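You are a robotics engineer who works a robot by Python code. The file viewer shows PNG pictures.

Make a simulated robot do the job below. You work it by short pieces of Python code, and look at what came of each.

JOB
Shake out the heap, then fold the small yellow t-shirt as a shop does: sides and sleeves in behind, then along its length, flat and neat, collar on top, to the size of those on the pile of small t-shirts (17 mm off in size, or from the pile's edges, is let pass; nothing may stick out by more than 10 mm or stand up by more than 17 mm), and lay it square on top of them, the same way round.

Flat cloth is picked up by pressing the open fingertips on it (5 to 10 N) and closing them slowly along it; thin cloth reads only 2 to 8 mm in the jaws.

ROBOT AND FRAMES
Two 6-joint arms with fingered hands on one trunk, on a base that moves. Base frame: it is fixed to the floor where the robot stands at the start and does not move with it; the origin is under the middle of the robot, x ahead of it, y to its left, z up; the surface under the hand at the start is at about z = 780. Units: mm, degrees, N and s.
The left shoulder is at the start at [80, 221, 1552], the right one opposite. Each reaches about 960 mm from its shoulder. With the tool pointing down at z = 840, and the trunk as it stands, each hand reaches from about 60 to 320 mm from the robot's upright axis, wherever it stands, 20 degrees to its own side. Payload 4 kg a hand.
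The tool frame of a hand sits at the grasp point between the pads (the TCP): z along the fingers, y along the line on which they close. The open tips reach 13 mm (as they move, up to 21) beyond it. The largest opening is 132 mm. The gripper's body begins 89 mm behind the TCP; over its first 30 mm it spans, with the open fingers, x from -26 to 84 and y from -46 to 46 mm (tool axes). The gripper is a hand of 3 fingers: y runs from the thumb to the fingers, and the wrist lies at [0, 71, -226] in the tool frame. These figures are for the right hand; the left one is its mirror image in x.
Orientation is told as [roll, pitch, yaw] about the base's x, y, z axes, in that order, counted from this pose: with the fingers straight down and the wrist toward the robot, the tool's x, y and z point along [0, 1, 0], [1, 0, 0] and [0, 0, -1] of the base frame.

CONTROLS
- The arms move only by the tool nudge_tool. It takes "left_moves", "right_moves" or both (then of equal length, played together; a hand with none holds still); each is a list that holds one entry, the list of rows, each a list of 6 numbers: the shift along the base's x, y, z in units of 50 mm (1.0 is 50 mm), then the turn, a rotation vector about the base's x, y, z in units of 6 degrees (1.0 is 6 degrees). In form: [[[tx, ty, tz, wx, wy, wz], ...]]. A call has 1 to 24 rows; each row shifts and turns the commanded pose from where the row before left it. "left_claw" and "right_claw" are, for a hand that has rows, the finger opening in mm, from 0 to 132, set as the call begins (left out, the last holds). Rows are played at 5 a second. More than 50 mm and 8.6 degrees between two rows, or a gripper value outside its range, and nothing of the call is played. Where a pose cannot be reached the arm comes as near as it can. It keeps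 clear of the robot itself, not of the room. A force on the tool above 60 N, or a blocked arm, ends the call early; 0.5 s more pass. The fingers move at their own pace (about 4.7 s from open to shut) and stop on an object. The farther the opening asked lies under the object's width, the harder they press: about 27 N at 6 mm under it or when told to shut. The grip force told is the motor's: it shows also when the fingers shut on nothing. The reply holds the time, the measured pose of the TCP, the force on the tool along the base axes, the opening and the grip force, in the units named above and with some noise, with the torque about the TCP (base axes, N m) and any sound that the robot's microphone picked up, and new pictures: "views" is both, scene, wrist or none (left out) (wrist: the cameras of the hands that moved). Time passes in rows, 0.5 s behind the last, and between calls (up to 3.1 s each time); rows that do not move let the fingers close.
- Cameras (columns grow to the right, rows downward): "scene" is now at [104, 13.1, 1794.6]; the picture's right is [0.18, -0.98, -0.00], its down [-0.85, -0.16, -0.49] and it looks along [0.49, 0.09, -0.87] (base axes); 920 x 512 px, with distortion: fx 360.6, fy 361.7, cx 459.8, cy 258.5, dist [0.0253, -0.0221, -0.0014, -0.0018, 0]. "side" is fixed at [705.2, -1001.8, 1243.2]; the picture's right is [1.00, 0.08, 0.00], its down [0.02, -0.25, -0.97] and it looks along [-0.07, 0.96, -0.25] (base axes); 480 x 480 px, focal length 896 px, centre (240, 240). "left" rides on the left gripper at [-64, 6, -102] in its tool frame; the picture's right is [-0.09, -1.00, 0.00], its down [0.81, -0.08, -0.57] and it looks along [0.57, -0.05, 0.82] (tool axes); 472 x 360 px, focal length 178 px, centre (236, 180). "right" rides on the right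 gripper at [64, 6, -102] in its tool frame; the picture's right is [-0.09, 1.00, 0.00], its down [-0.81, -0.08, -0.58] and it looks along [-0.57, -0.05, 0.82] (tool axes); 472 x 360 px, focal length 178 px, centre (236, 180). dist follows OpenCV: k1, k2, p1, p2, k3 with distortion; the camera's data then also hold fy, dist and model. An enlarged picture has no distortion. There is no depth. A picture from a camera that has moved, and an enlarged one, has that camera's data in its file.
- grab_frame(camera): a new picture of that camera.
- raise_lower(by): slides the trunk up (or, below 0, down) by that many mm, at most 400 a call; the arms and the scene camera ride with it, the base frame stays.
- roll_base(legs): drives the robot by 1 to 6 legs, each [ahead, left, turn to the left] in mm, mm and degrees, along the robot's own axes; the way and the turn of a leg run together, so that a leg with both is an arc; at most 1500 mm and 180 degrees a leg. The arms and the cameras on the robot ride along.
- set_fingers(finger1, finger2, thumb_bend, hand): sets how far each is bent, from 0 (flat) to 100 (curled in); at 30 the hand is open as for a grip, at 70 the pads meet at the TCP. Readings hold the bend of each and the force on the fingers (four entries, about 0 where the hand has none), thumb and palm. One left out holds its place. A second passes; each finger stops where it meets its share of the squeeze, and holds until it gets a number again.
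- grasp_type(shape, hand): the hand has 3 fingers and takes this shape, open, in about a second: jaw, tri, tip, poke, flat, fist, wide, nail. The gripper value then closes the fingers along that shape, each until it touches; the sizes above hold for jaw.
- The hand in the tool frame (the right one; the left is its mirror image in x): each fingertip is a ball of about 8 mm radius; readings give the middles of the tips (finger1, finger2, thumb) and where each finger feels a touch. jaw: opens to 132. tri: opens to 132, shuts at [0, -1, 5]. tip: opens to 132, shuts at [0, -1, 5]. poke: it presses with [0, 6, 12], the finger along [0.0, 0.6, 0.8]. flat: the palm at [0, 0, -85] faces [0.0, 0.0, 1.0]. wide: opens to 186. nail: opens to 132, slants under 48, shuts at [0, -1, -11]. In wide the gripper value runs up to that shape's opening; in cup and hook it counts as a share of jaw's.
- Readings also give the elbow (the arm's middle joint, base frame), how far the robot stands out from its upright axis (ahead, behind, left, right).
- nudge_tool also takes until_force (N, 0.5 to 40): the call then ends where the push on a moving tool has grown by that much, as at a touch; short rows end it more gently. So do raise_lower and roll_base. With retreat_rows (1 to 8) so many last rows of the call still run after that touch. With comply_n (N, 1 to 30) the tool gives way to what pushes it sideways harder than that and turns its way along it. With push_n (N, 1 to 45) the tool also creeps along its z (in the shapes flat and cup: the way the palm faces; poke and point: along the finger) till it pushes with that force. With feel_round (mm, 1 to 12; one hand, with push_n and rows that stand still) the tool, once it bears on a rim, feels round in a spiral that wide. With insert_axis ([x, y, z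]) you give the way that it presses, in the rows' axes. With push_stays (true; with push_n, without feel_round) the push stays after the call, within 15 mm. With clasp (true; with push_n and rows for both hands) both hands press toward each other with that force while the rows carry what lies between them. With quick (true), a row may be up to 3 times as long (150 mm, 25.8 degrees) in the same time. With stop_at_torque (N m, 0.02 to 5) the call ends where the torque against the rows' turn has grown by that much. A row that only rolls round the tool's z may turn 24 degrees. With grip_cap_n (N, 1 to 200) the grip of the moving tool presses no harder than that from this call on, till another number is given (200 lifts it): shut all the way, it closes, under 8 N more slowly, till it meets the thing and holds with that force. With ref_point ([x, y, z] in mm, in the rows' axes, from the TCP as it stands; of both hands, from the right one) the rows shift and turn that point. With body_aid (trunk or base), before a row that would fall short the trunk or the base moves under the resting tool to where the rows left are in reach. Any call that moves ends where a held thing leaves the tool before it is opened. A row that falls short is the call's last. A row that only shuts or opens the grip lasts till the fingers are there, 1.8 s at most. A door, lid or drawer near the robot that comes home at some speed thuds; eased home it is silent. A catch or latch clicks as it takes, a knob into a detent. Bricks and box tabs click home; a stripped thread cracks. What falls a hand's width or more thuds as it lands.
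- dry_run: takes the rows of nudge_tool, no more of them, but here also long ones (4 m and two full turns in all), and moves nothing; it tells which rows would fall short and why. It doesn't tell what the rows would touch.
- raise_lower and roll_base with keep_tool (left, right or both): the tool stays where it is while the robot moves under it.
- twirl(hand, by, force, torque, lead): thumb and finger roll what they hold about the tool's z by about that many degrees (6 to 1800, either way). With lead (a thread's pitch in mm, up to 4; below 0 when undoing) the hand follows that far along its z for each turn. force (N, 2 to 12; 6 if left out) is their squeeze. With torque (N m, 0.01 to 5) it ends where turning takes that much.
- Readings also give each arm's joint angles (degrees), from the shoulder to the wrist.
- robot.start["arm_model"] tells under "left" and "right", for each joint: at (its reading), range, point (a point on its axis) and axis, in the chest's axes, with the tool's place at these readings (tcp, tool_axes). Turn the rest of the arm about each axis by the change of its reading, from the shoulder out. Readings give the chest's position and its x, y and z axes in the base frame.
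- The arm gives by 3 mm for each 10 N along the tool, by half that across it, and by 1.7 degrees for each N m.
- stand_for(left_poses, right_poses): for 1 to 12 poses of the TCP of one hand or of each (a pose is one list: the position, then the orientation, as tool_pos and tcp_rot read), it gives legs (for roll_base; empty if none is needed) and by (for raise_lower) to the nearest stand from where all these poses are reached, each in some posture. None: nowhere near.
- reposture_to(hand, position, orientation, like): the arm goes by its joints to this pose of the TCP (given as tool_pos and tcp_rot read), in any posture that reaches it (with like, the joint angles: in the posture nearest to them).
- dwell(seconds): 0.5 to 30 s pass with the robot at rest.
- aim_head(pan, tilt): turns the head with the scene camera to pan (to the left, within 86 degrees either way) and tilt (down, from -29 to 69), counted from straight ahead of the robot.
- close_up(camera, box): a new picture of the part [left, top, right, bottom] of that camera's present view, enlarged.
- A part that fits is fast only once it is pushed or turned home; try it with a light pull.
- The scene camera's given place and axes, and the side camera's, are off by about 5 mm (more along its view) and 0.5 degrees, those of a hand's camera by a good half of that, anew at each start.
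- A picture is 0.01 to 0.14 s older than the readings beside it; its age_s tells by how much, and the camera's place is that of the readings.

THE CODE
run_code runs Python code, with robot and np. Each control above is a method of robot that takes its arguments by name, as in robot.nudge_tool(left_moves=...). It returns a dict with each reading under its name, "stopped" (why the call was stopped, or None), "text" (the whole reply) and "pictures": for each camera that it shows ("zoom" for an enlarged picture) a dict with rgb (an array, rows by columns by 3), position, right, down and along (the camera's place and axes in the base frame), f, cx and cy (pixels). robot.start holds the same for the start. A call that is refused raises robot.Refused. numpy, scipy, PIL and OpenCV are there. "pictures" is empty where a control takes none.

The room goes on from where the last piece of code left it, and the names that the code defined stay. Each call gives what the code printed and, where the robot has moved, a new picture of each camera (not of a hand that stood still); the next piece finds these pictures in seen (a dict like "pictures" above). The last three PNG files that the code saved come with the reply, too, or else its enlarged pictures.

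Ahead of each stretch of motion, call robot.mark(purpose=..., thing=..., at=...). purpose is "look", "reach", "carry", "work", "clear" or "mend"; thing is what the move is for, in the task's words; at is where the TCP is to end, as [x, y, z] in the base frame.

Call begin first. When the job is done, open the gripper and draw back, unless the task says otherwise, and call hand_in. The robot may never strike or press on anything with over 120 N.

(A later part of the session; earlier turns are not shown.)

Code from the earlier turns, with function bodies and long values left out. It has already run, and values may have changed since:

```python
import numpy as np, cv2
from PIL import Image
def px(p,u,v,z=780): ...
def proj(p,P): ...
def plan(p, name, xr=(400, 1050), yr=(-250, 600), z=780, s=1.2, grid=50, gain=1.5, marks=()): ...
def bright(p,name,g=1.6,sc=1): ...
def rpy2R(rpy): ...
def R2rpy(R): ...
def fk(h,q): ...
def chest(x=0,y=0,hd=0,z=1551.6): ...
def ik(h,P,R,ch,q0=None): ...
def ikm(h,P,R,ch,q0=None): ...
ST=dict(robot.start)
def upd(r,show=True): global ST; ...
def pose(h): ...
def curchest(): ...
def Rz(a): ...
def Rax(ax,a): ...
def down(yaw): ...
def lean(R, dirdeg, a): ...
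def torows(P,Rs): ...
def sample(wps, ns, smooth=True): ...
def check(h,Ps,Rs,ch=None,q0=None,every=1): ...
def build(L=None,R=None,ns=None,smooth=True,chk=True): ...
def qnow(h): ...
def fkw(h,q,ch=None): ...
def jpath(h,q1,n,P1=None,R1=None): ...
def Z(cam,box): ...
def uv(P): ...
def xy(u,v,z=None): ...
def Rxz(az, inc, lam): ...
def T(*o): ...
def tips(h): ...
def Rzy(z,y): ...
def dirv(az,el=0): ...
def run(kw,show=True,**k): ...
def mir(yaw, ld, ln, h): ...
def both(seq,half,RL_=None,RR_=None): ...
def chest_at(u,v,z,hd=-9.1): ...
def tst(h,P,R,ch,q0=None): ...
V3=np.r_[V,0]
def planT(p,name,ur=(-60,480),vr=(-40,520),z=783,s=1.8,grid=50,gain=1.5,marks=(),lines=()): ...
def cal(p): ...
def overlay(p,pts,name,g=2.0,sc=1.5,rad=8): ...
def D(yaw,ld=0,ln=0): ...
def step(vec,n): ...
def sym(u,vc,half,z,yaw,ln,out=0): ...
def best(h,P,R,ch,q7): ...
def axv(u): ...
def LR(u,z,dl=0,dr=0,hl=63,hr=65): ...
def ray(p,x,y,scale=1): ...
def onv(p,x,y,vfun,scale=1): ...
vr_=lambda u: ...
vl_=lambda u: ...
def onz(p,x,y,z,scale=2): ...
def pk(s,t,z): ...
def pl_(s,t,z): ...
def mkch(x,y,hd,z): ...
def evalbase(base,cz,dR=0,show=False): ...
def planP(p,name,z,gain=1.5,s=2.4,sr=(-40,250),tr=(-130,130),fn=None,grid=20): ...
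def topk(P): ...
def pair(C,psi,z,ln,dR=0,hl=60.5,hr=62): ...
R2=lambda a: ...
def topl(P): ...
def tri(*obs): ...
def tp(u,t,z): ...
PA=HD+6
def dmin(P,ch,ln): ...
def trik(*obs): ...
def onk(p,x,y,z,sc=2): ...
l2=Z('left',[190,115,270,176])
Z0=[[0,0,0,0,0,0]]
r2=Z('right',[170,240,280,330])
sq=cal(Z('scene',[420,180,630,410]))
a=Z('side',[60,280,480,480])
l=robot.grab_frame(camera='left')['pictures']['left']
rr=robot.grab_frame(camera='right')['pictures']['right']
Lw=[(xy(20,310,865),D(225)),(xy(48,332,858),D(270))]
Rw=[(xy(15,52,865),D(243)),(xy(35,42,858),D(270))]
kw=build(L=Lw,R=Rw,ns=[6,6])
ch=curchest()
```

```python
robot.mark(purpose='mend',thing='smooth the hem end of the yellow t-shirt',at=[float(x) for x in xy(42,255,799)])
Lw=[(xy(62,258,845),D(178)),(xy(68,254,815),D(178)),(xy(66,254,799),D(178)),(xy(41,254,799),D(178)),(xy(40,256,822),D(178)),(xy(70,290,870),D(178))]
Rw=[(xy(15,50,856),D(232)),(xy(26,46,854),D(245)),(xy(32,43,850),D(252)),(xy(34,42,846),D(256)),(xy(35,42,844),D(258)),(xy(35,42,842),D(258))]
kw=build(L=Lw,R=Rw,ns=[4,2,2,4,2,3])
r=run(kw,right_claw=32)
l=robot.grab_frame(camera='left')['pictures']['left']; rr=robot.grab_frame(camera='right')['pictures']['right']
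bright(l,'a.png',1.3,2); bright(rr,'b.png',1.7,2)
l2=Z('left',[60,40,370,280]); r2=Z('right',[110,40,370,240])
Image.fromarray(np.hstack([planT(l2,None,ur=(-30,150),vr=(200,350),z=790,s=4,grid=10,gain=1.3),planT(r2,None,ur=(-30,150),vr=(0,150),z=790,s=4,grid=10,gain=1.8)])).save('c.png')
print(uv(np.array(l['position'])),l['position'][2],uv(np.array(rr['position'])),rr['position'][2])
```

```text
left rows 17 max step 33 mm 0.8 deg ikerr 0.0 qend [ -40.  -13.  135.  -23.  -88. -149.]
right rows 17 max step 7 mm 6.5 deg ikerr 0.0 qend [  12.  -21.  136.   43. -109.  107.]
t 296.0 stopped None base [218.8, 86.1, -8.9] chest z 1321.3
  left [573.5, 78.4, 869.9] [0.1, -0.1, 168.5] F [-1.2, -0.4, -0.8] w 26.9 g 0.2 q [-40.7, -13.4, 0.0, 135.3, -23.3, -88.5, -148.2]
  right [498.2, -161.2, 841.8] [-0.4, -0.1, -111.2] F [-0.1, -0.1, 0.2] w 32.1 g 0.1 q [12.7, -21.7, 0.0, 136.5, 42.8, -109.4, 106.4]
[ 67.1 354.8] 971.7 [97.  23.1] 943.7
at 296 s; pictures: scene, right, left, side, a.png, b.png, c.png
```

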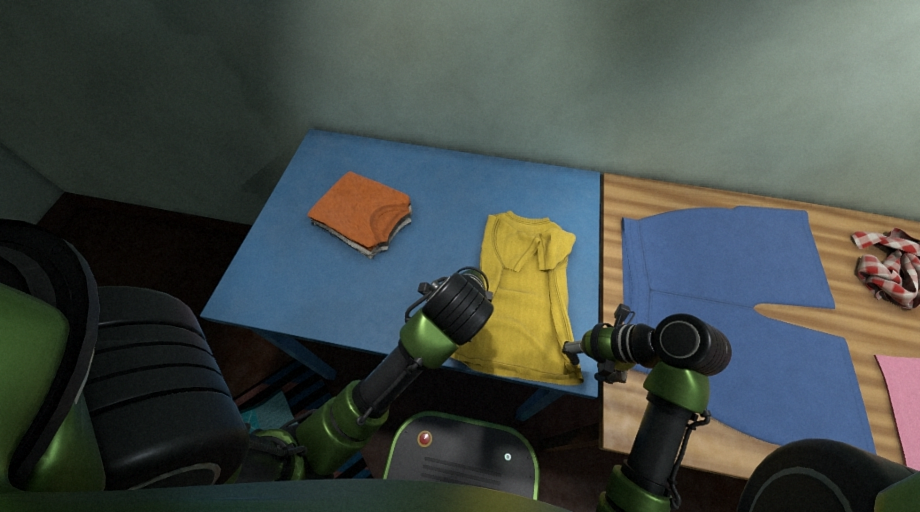

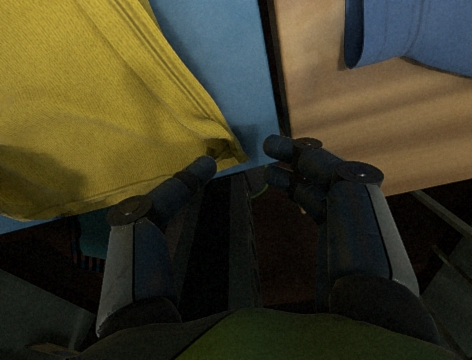

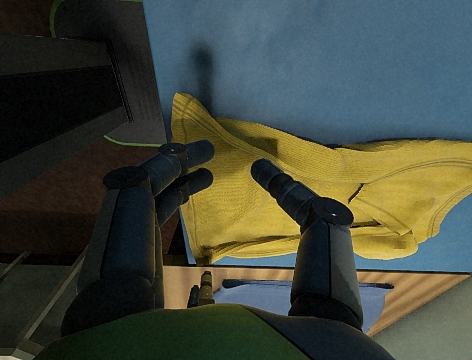

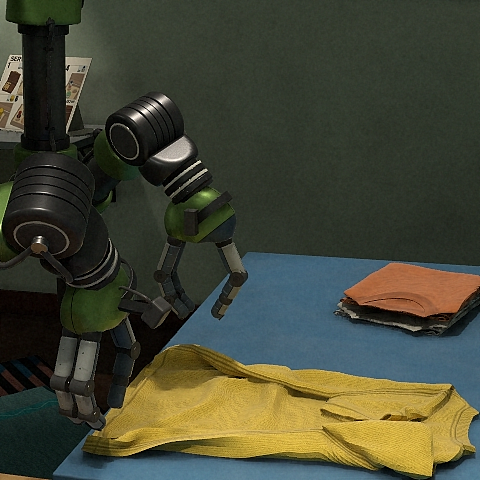

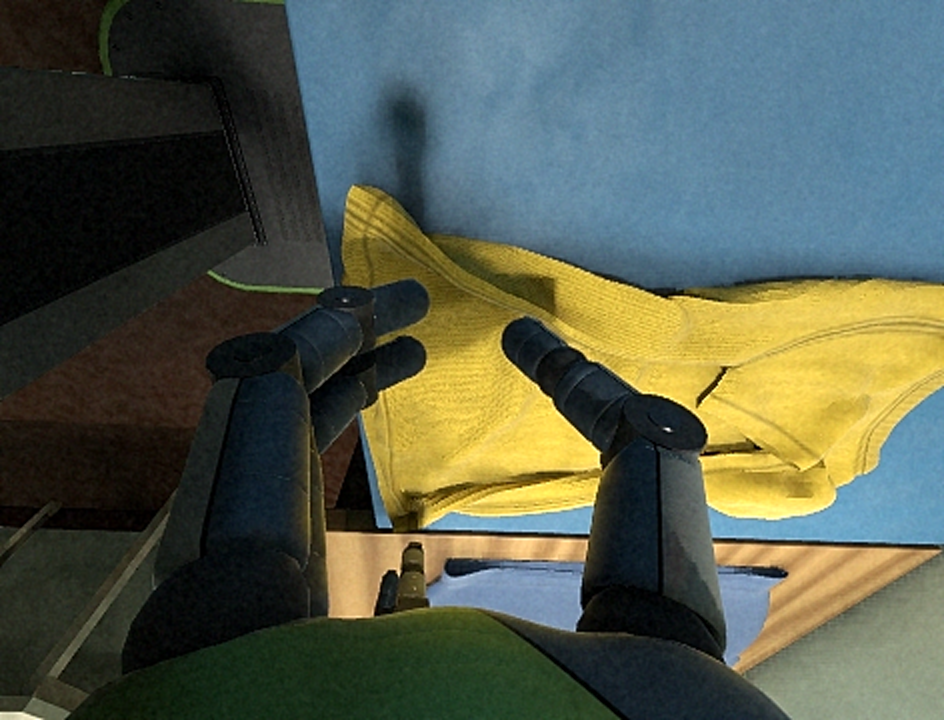

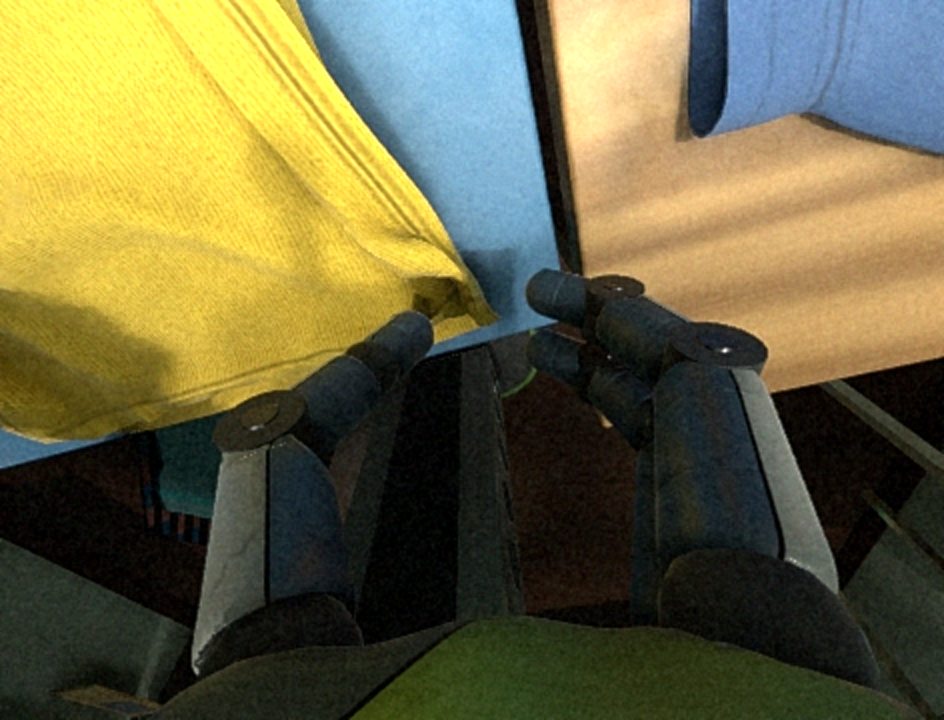

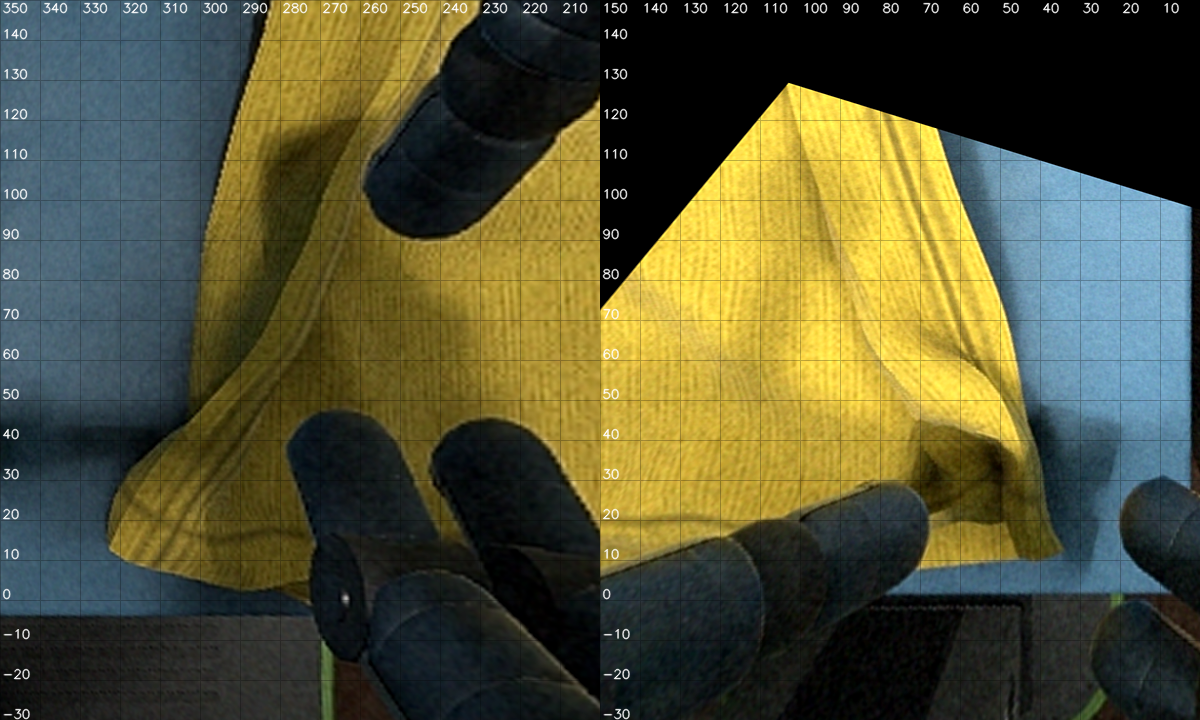

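```python
robot.mark(purpose='reach',thing='right side of the yellow t-shirt at the hem',at=[float(x) for x in xy(44,47,797)])
Lw=[(xy(170,330,880),D(178)),(xy(290,340,880),D(178))]
Rw=[(xy(43,46,822),D(265)),(xy(44,47,799),D(268))]
r=run(build(L=Lw,R=Rw,ns=[4,4]))
r=upd(robot.nudge_tool(right_moves=[Z0*4],push_n=6))
r=upd(robot.nudge_tool(right_moves=[step(13*V3,5)+Z0*3],right_claw=0,push_n=6))
print(ST['right_fingertips'],uv(pose('right')[0]))
r2=Z('right',[120,40,350,230]); bright(r2,'a.png',2.0,2)
a=Z('side',[50,360,200,480]); bright(a,'b.png',1.5,2)
```

```text
left rows 8 max step 32 mm 0.1 deg ikerr 0.0 qend [ -16.   13.  107.   -9.  -81. -168.]
right rows 8 max step 6 mm 1.7 deg ikerr 0.0 qend [  11.  -20.  128.   42. -109.   96.]
t 298.4 stopped None base [218.8, 86.2, -8.9] chest z 1321.3
  left [798.2, 91.5, 879.8] [0.0, 0.0, 168.5] F [-0.7, -0.1, -0.6] w 26.9 g 0.0 q [-16.3, 12.9, 0.0, 107.9, -8.9, -81.6, -168.0]
  right [508.3, -157.0, 798.7] [0.1, 0.1, -101.3] F [-0.3, 0.0, -0.2] w 32.1 g 0.1 q [10.9, -20.7, 0.0, 128.4, 42.3, -108.7, 95.2]
t 299.7 stopped None base [218.8, 86.1, -8.9] chest z 1321.4
  left [797.9, 91.7, 879.7] [0.1, 0.0, 168.5] F [-0.8, 0.0, -0.4] w 26.9 g 0.1 q [-16.3, 12.8, 0.0, 107.8, -8.9, -81.5, -168.0]
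  right [508.4, -156.3, 795.7] [0.2, 0.4, -101.3] F [-1.1, 0.3, 7.1] w 32.5 g 0.1 q [11.0, -20.8, 0.0, 127.8, 42.5, -108.3, 94.7]
t 301.9 stopped None base [218.8, 86.1, -8.9] chest z 1321.2
  left [798.0, 91.7, 879.7] [0.1, 0.0, 168.5] F [-0.7, -0.2, -0.4] w 26.9 g 0.2 q [-16.3, 12.9, 0.0, 107.8, -8.9, -81.6, -168.0]
  right [511.3, -144.0, 795.7] [0.2, 0.2, -101.4] F [0.2, 0.0, 3.6] w 0.0 g 27.1 q [7.9, -21.0, 0.0, 128.1, 42.1, -106.2, 97.0]
[[11.6, 3.1, 5.2], [-10.7, 3.2, 5.1], [-0.5, -8.2, 2.6]] [45.1 60.6]
at 302 s; pictures: scene, right, left, side, a.png, b.png
```

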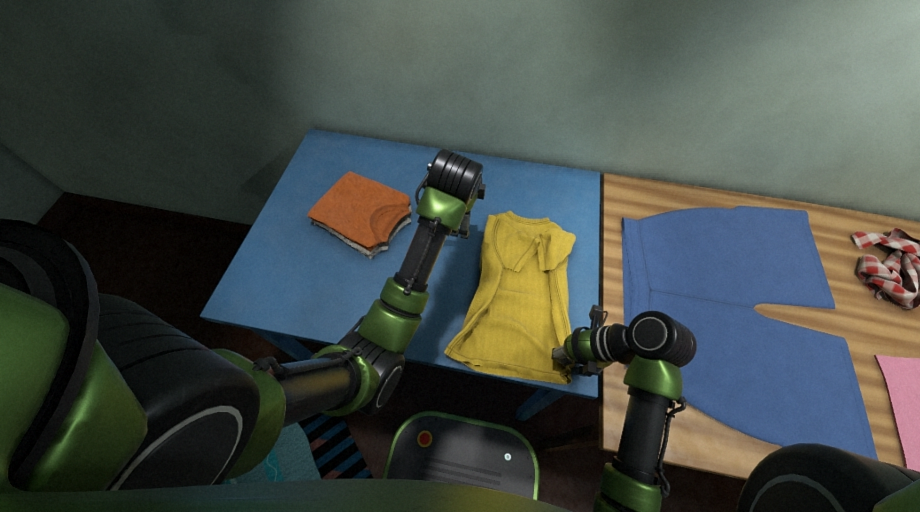

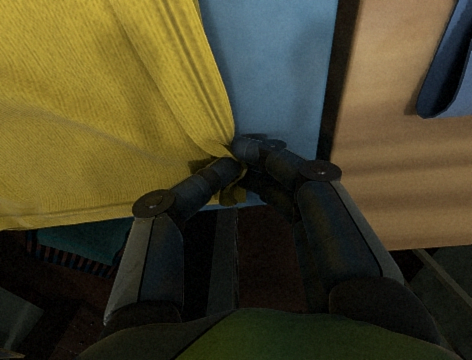

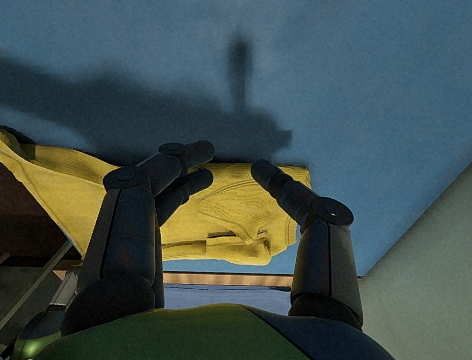

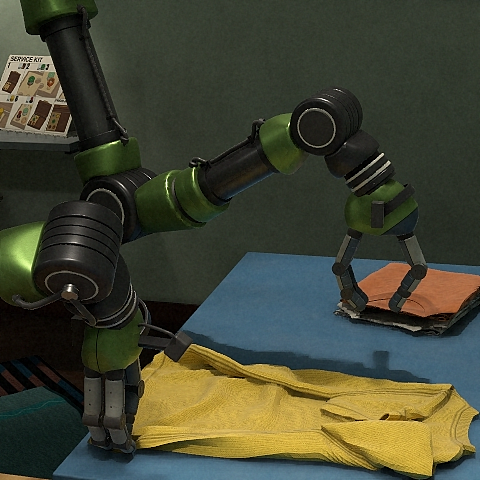

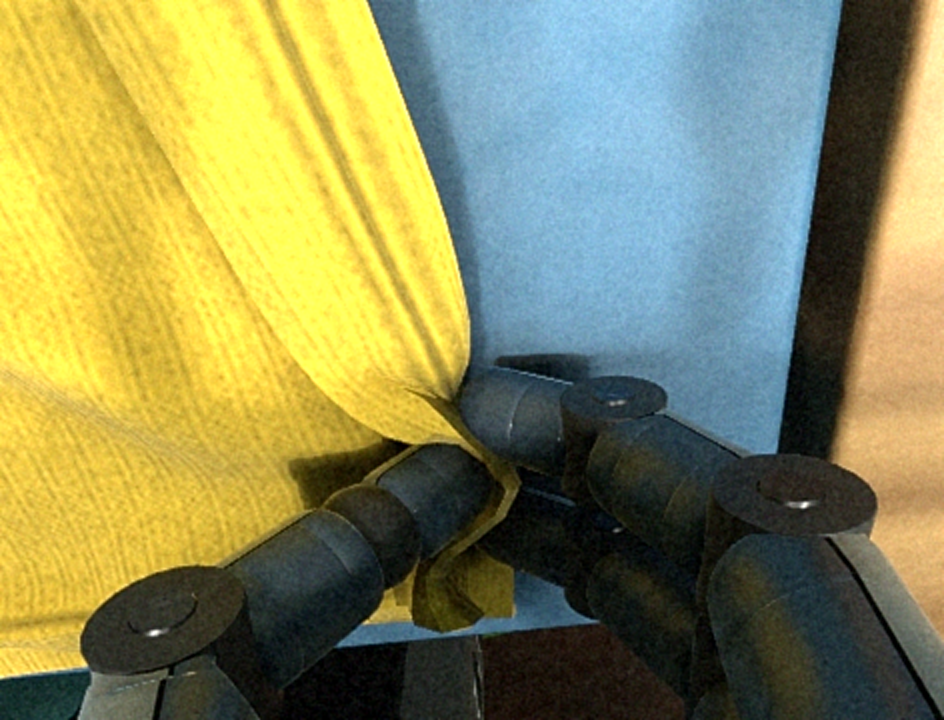

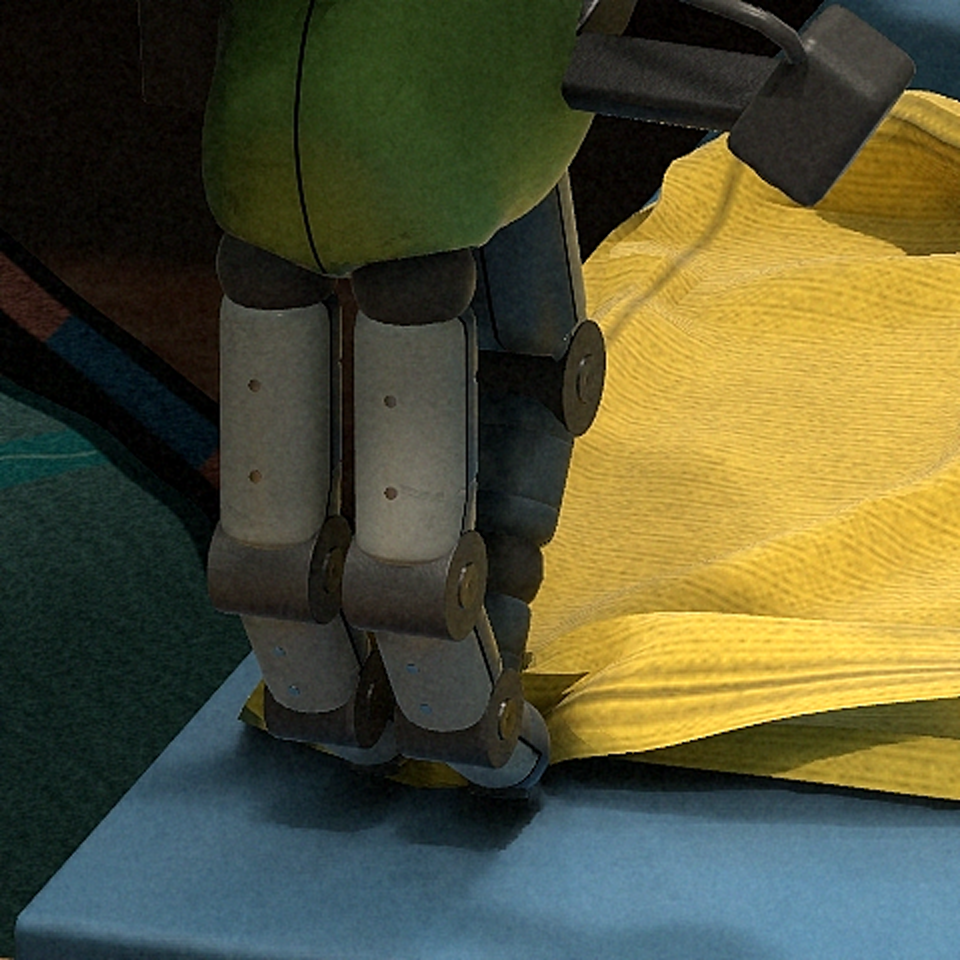

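```python
robot.mark(purpose='mend',thing='fold the right side of the yellow t-shirt in again',at=[float(x) for x in xy(42,138,807)])
Rw=[(xy(44,68,814),D(268,-90,4)),(xy(43,92,828),D(268,-90,12)),(xy(42,118,825),D(269,-90,22)),(xy(41,134,813),D(270,-90,29)),(xy(41,138,807),D(270,-90,32))]
r=run(build(R=Rw,ns=[3,3,3,3,2]))
FL=[[(0,96),(420,99)],[(0,272),(420,275)]]
sq=cal(Z('scene',[420,180,630,410])); planT(sq,'a.png',ur=(-60,460),vr=(-10,400),z=787,s=2.0,gain=1.3,lines=FL)
r2=Z('right',[60,0,472,320]); planT(r2,'b.png',ur=(-30,200),vr=(30,230),z=788,s=3.5,grid=10,gain=1.8,lines=FL)
a=Z('side',[50,300,330,480]); bright(a,'c.png',1.5,2)
```

```text
right rows 14 max step 10 mm 3.3 deg ikerr 0.0 qend [ -36.  -11.  122.    7. -107.  129.]
t 306.2 stopped None base [218.8, 86.1, -8.9] chest z 1321.3
  left [798.0, 91.7, 879.8] [0.1, 0.0, 168.5] F [-0.9, 0.0, -0.8] w 26.9 g 0.1 q [-16.4, 12.8, 0.0, 107.9, -8.9, -81.6, -168.0]
  right [518.0, -67.3, 805.3] [-0.6, -32.3, -99.0] F [-0.1, -1.2, -0.3] w 0.0 g 27.4 q [-36.7, -11.4, 0.0, 122.6, 6.6, -106.7, 129.3]
at 306 s; pictures: scene, right, side, a.png, b.png, c.png
```

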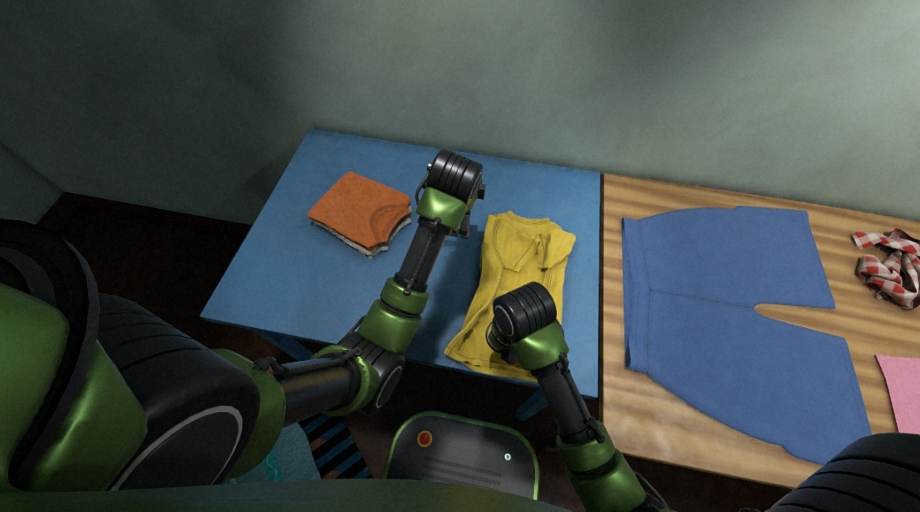

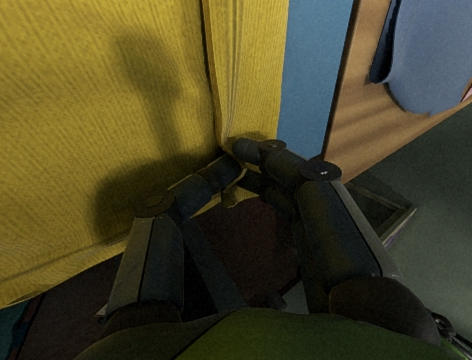

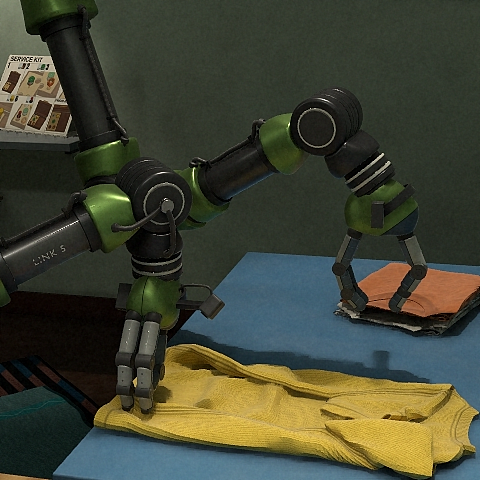

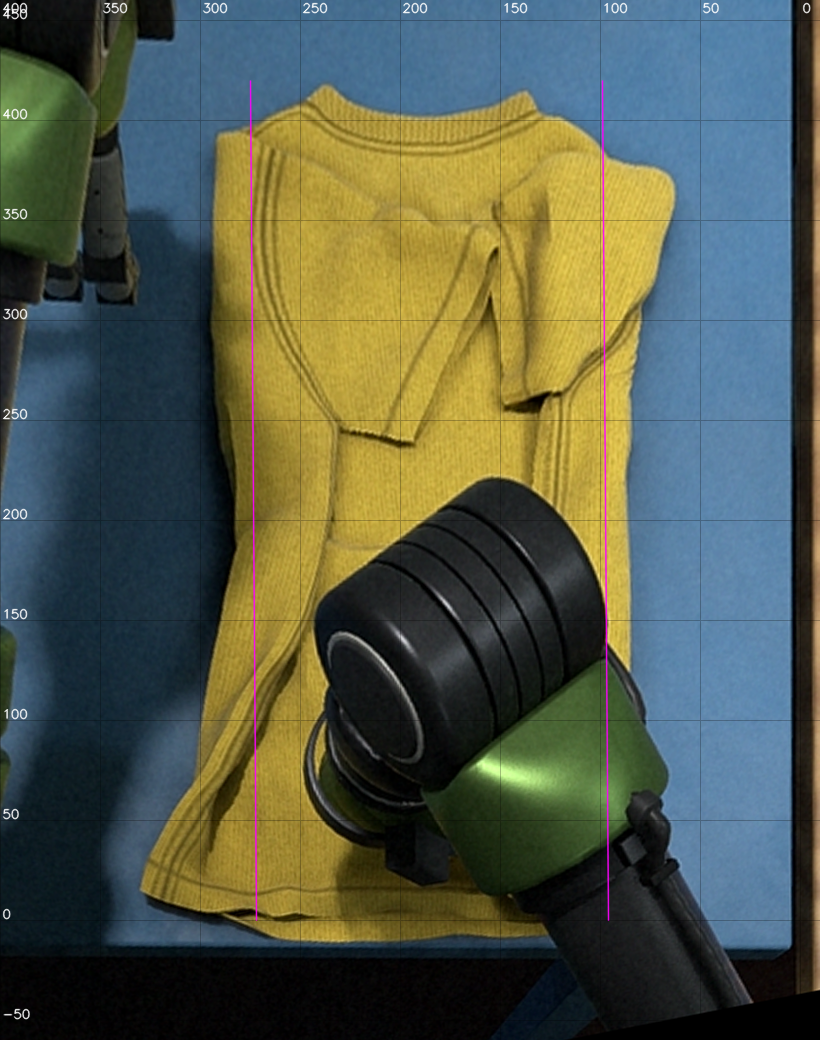

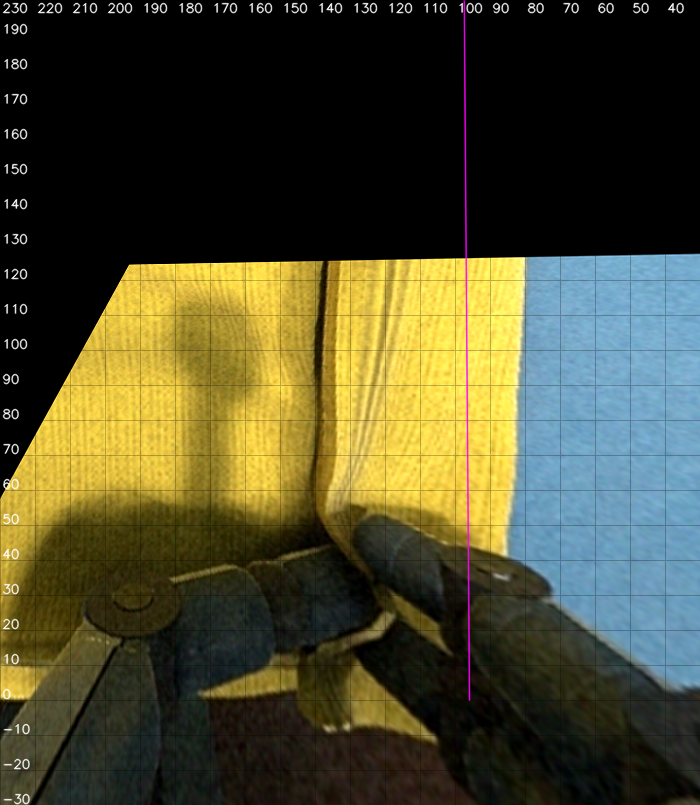

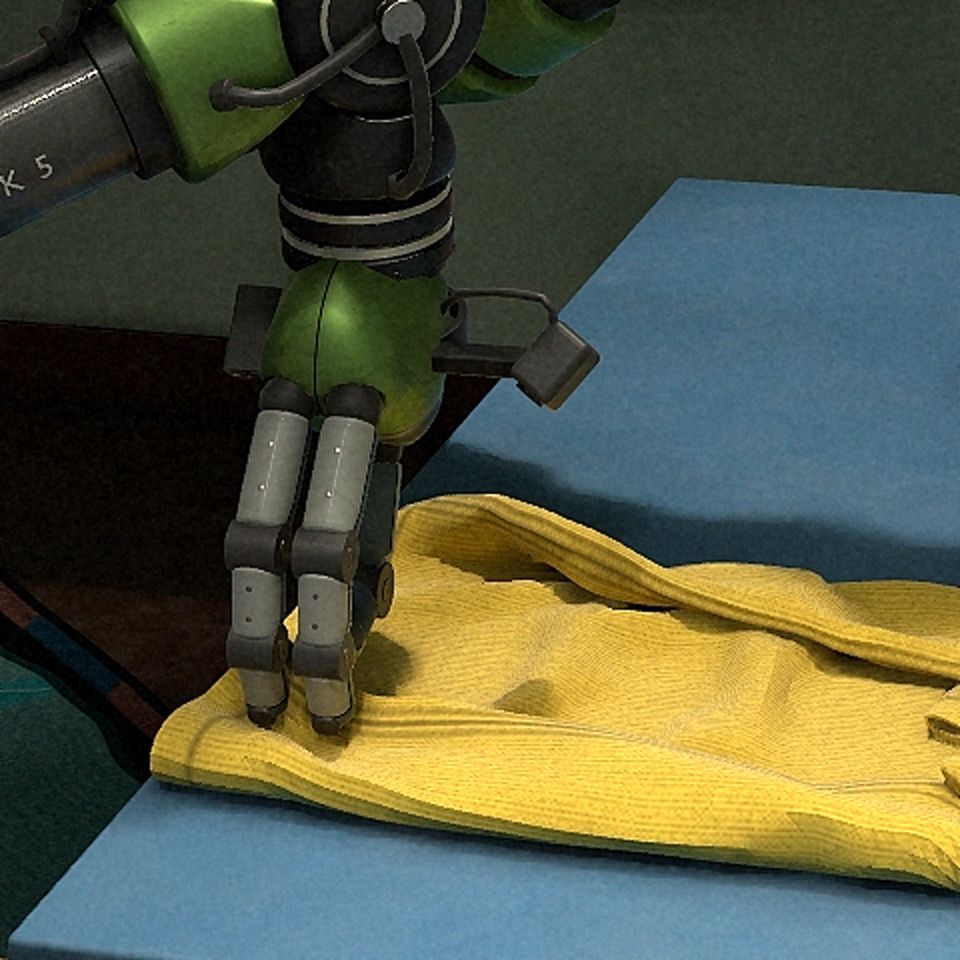

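```python
Rw=[(xy(41,148,811),D(270,-90,32)),(xy(41,155,807),D(270,-90,32))]
r=run(build(R=Rw,ns=[2,2]))
robot.mark(purpose='clear',thing='right side of the yellow t-shirt',at=[float(x) for x in xy(45,260,850)])
Rw=[(xy(41,159,811),D(270,-90,32)),(xy(41,172,810),D(270,-90,24)),(xy(41,203,806),D(270,-90,8)),(xy(42,235,835),D(268,-90,2)),(xy(42,300,858),D(262))]
r=run(build(R=Rw,ns=[3,2,4,3,3]),right_claw=24)
sq=cal(Z('scene',[420,180,630,410])); planT(sq,'a.png',ur=(-60,460),vr=(-10,400),z=787,s=2.0,gain=1.3,lines=FL)
r2=Z('right',[0,0,400,300]); planT(r2,'b.png',ur=(-30,170),vr=(60,370),z=788,s=3.2,grid=10,gain=1.8,lines=FL)
a=Z('side',[50,300,330,480]); bright(a,'c.png',1.5,2)
print(uv(np.array(r2['position'])),r2['position'][2])
```

```text
right rows 4 max step 7 mm 0.3 deg ikerr 0.0 qend [ -39.   -9.  121.    7. -106.  131.]
t 307.4 stopped None base [218.8, 86.1, -8.9] chest z 1321.3
  left [798.1, 91.7, 879.8] [0.1, 0.0, 168.5] F [-0.8, 0.0, -0.6] w 26.9 g 0.1 q [-16.4, 12.8, 0.0, 107.9, -8.9, -81.6, -168.0]
  right [522.6, -50.0, 807.9] [-0.1, -32.3, -99.3] F [-0.4, -1.3, 0.0] w 0.0 g 26.5 q [-39.3, -9.6, 0.0, 121.4, 6.2, -106.7, 131.8]
right rows 15 max step 27 mm 4.0 deg ikerr 0.0 qend [-42.  -6. 126.  24. -88. 146.]
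t 311.0 stopped None base [218.8, 86.1, -8.9] chest z 1321.3
  left [798.1, 91.9, 879.7] [0.1, 0.0, 168.5] F [-0.9, -0.1, -0.6] w 26.9 g 0.0 q [-16.4, 12.8, 0.0, 107.9, -8.9, -81.6, -168.0]
  right [547.1, 93.0, 857.8] [0.3, 0.2, -107.4] F [0.4, -0.5, -0.1] w 25.5 g 0.0 q [-42.4, -6.9, 0.0, 127.1, 23.9, -87.0, 146.7]
[103.9 285.5] 960.6
at 311 s; pictures: scene, right, side, a.png, b.png, c.png
```

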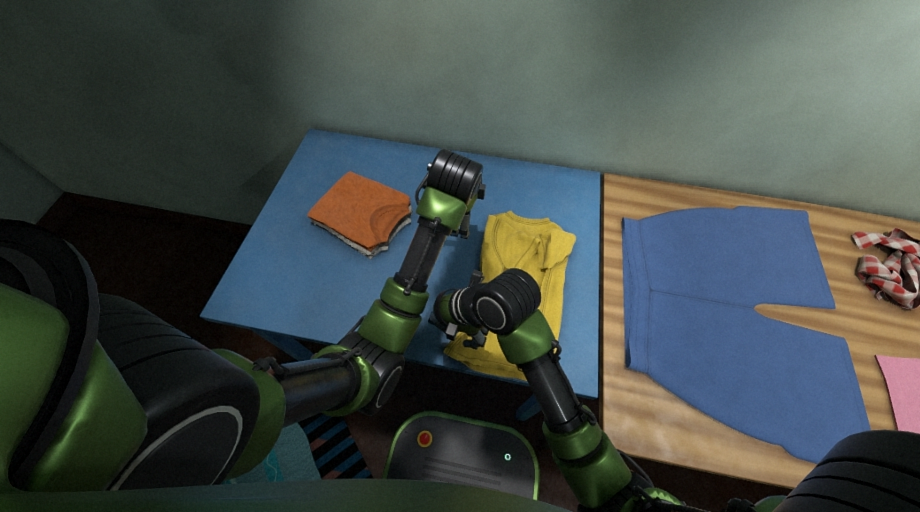

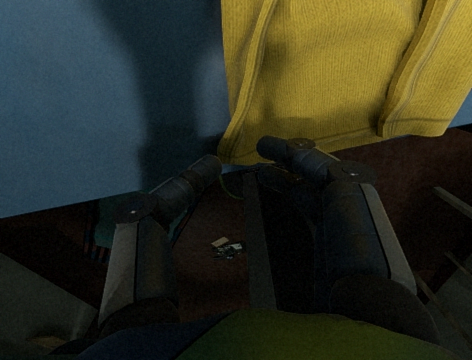

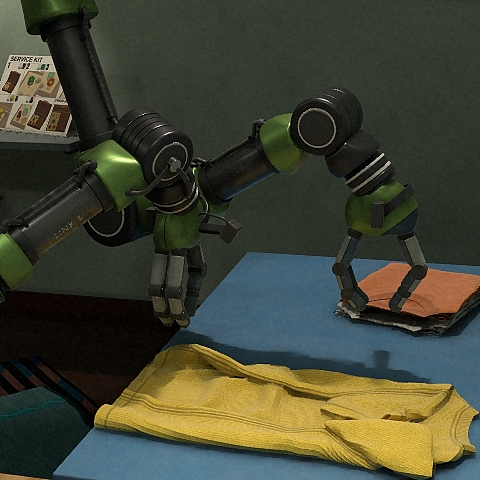

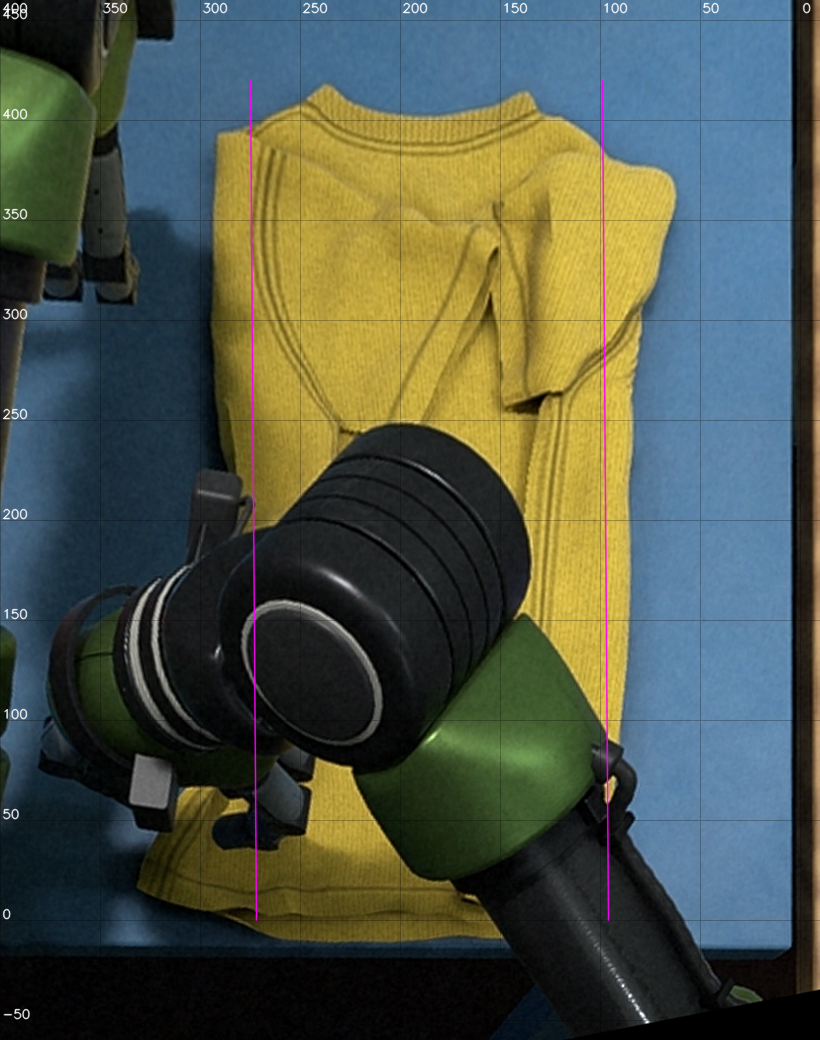

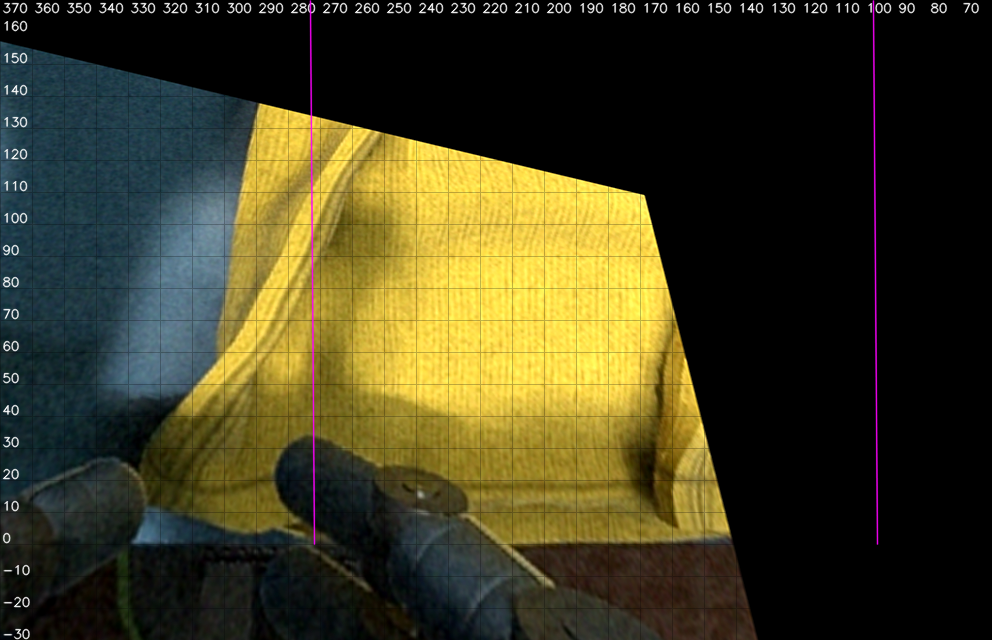

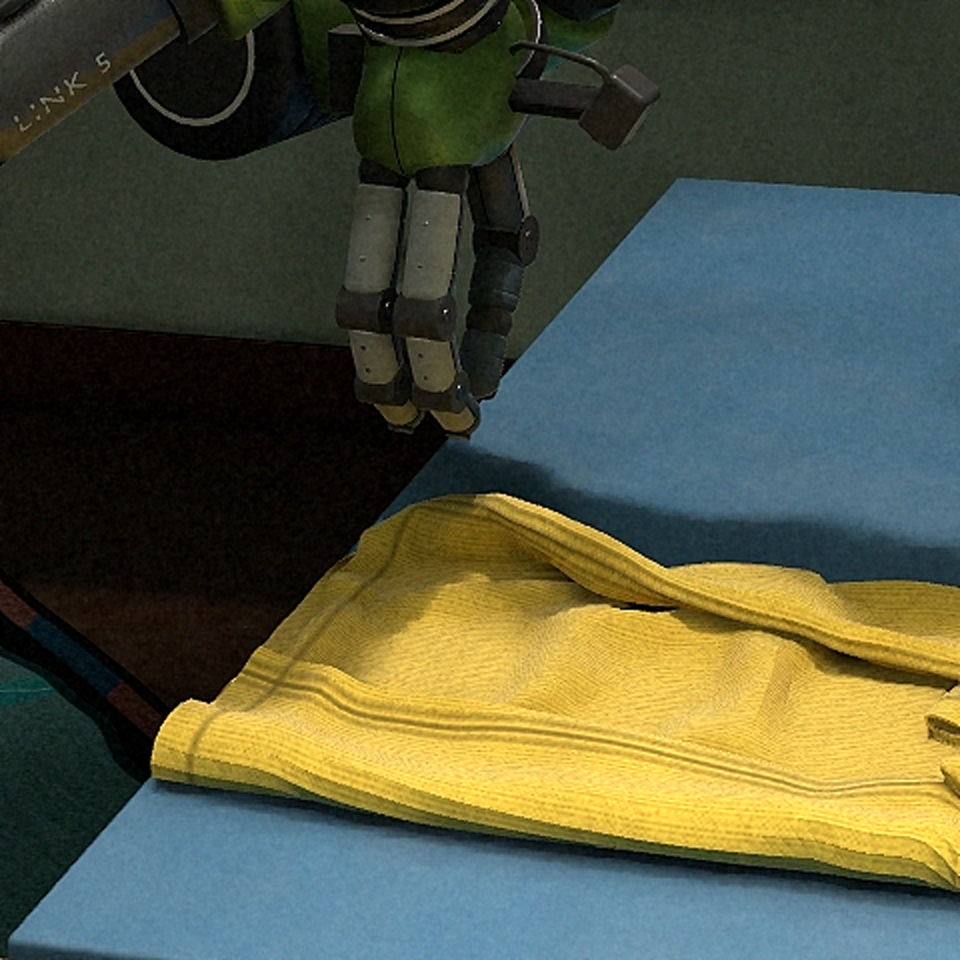

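```python
robot.mark(purpose='reach',thing='left side of the yellow t-shirt at the hem',at=[float(x) for x in xy(42,314,797)])
Rw=[(xy(40,314,835),D(263)),(xy(40,314,799),D(264))]
r=run(build(R=Rw,ns=[3,4]),right_claw=36)
r=upd(robot.nudge_tool(right_moves=[Z0*3],push_n=6))
r2=Z('right',[120,40,350,230]); bright(r2,'a.png',2.4,2)
r=upd(robot.nudge_tool(right_moves=[step(-14*V3,5)+Z0*4],right_claw=0,push_n=6))
print(ST['right_fingertips'],uv(pose('right')[0]))
r2=Z('right',[120,40,350,230]); bright(r2,'b.png',2.4,2)
a=Z('side',[120,300,260,420]); bright(a,'c.png',1.5,2)
```

```text
right rows 7 max step 10 mm 0.4 deg ikerr 0.0 qend [-44.  -8. 117.  25. -78. 142.]
t 312.9 stopped None base [218.8, 86.1, -8.9] chest z 1321.3
  left [798.0, 91.8, 879.8] [0.1, 0.0, 168.5] F [-0.8, -0.1, -0.6] w 26.9 g 0.2 q [-16.4, 12.8, 0.0, 107.9, -8.9, -81.6, -168.0]
  right [547.7, 106.6, 798.6] [-0.1, 0.0, -105.4] F [0.2, 0.1, 0.0] w 36.7 g 0.1 q [-44.0, -8.2, 0.0, 118.0, 24.7, -78.0, 142.3]
t 313.8 stopped None base [218.8, 86.1, -8.9] chest z 1321.4
  left [797.8, 91.7, 879.8] [0.1, 0.0, 168.5] F [-0.7, -0.1, -0.5] w 26.9 g 0.1 q [-16.4, 12.8, 0.0, 107.9, -8.9, -81.6, -168.0]
  right [547.4, 106.4, 795.4] [0.0, 0.0, -105.4] F [-0.5, -0.5, 6.6] w 37.1 g 0.0 q [-44.0, -8.3, 0.0, 117.5, 24.7, -77.5, 142.1]
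t 316.1 stopped None base [218.8, 86.1, -8.9] chest z 1321.2
  left [798.1, 91.7, 879.7] [0.1, 0.0, 168.5] F [-0.9, -0.1, -0.5] w 26.9 g 0.1 q [-16.3, 12.8, 0.0, 107.9, -8.9, -81.6, -168.0]
  right [545.1, 92.6, 795.9] [0.0, 0.1, -105.5] F [0.3, -0.2, 4.5] w 0.0 g 26.8 q [-42.2, -9.8, 0.0, 119.0, 25.7, -78.2, 140.4]
[[12.1, 5.9, 4.3], [-11.5, 7.0, 5.4], [0.0, -4.6, 4.5]] [ 40.1 299.6]
at 316 s; pictures: scene, right, side, a.png, b.png, c.png
```

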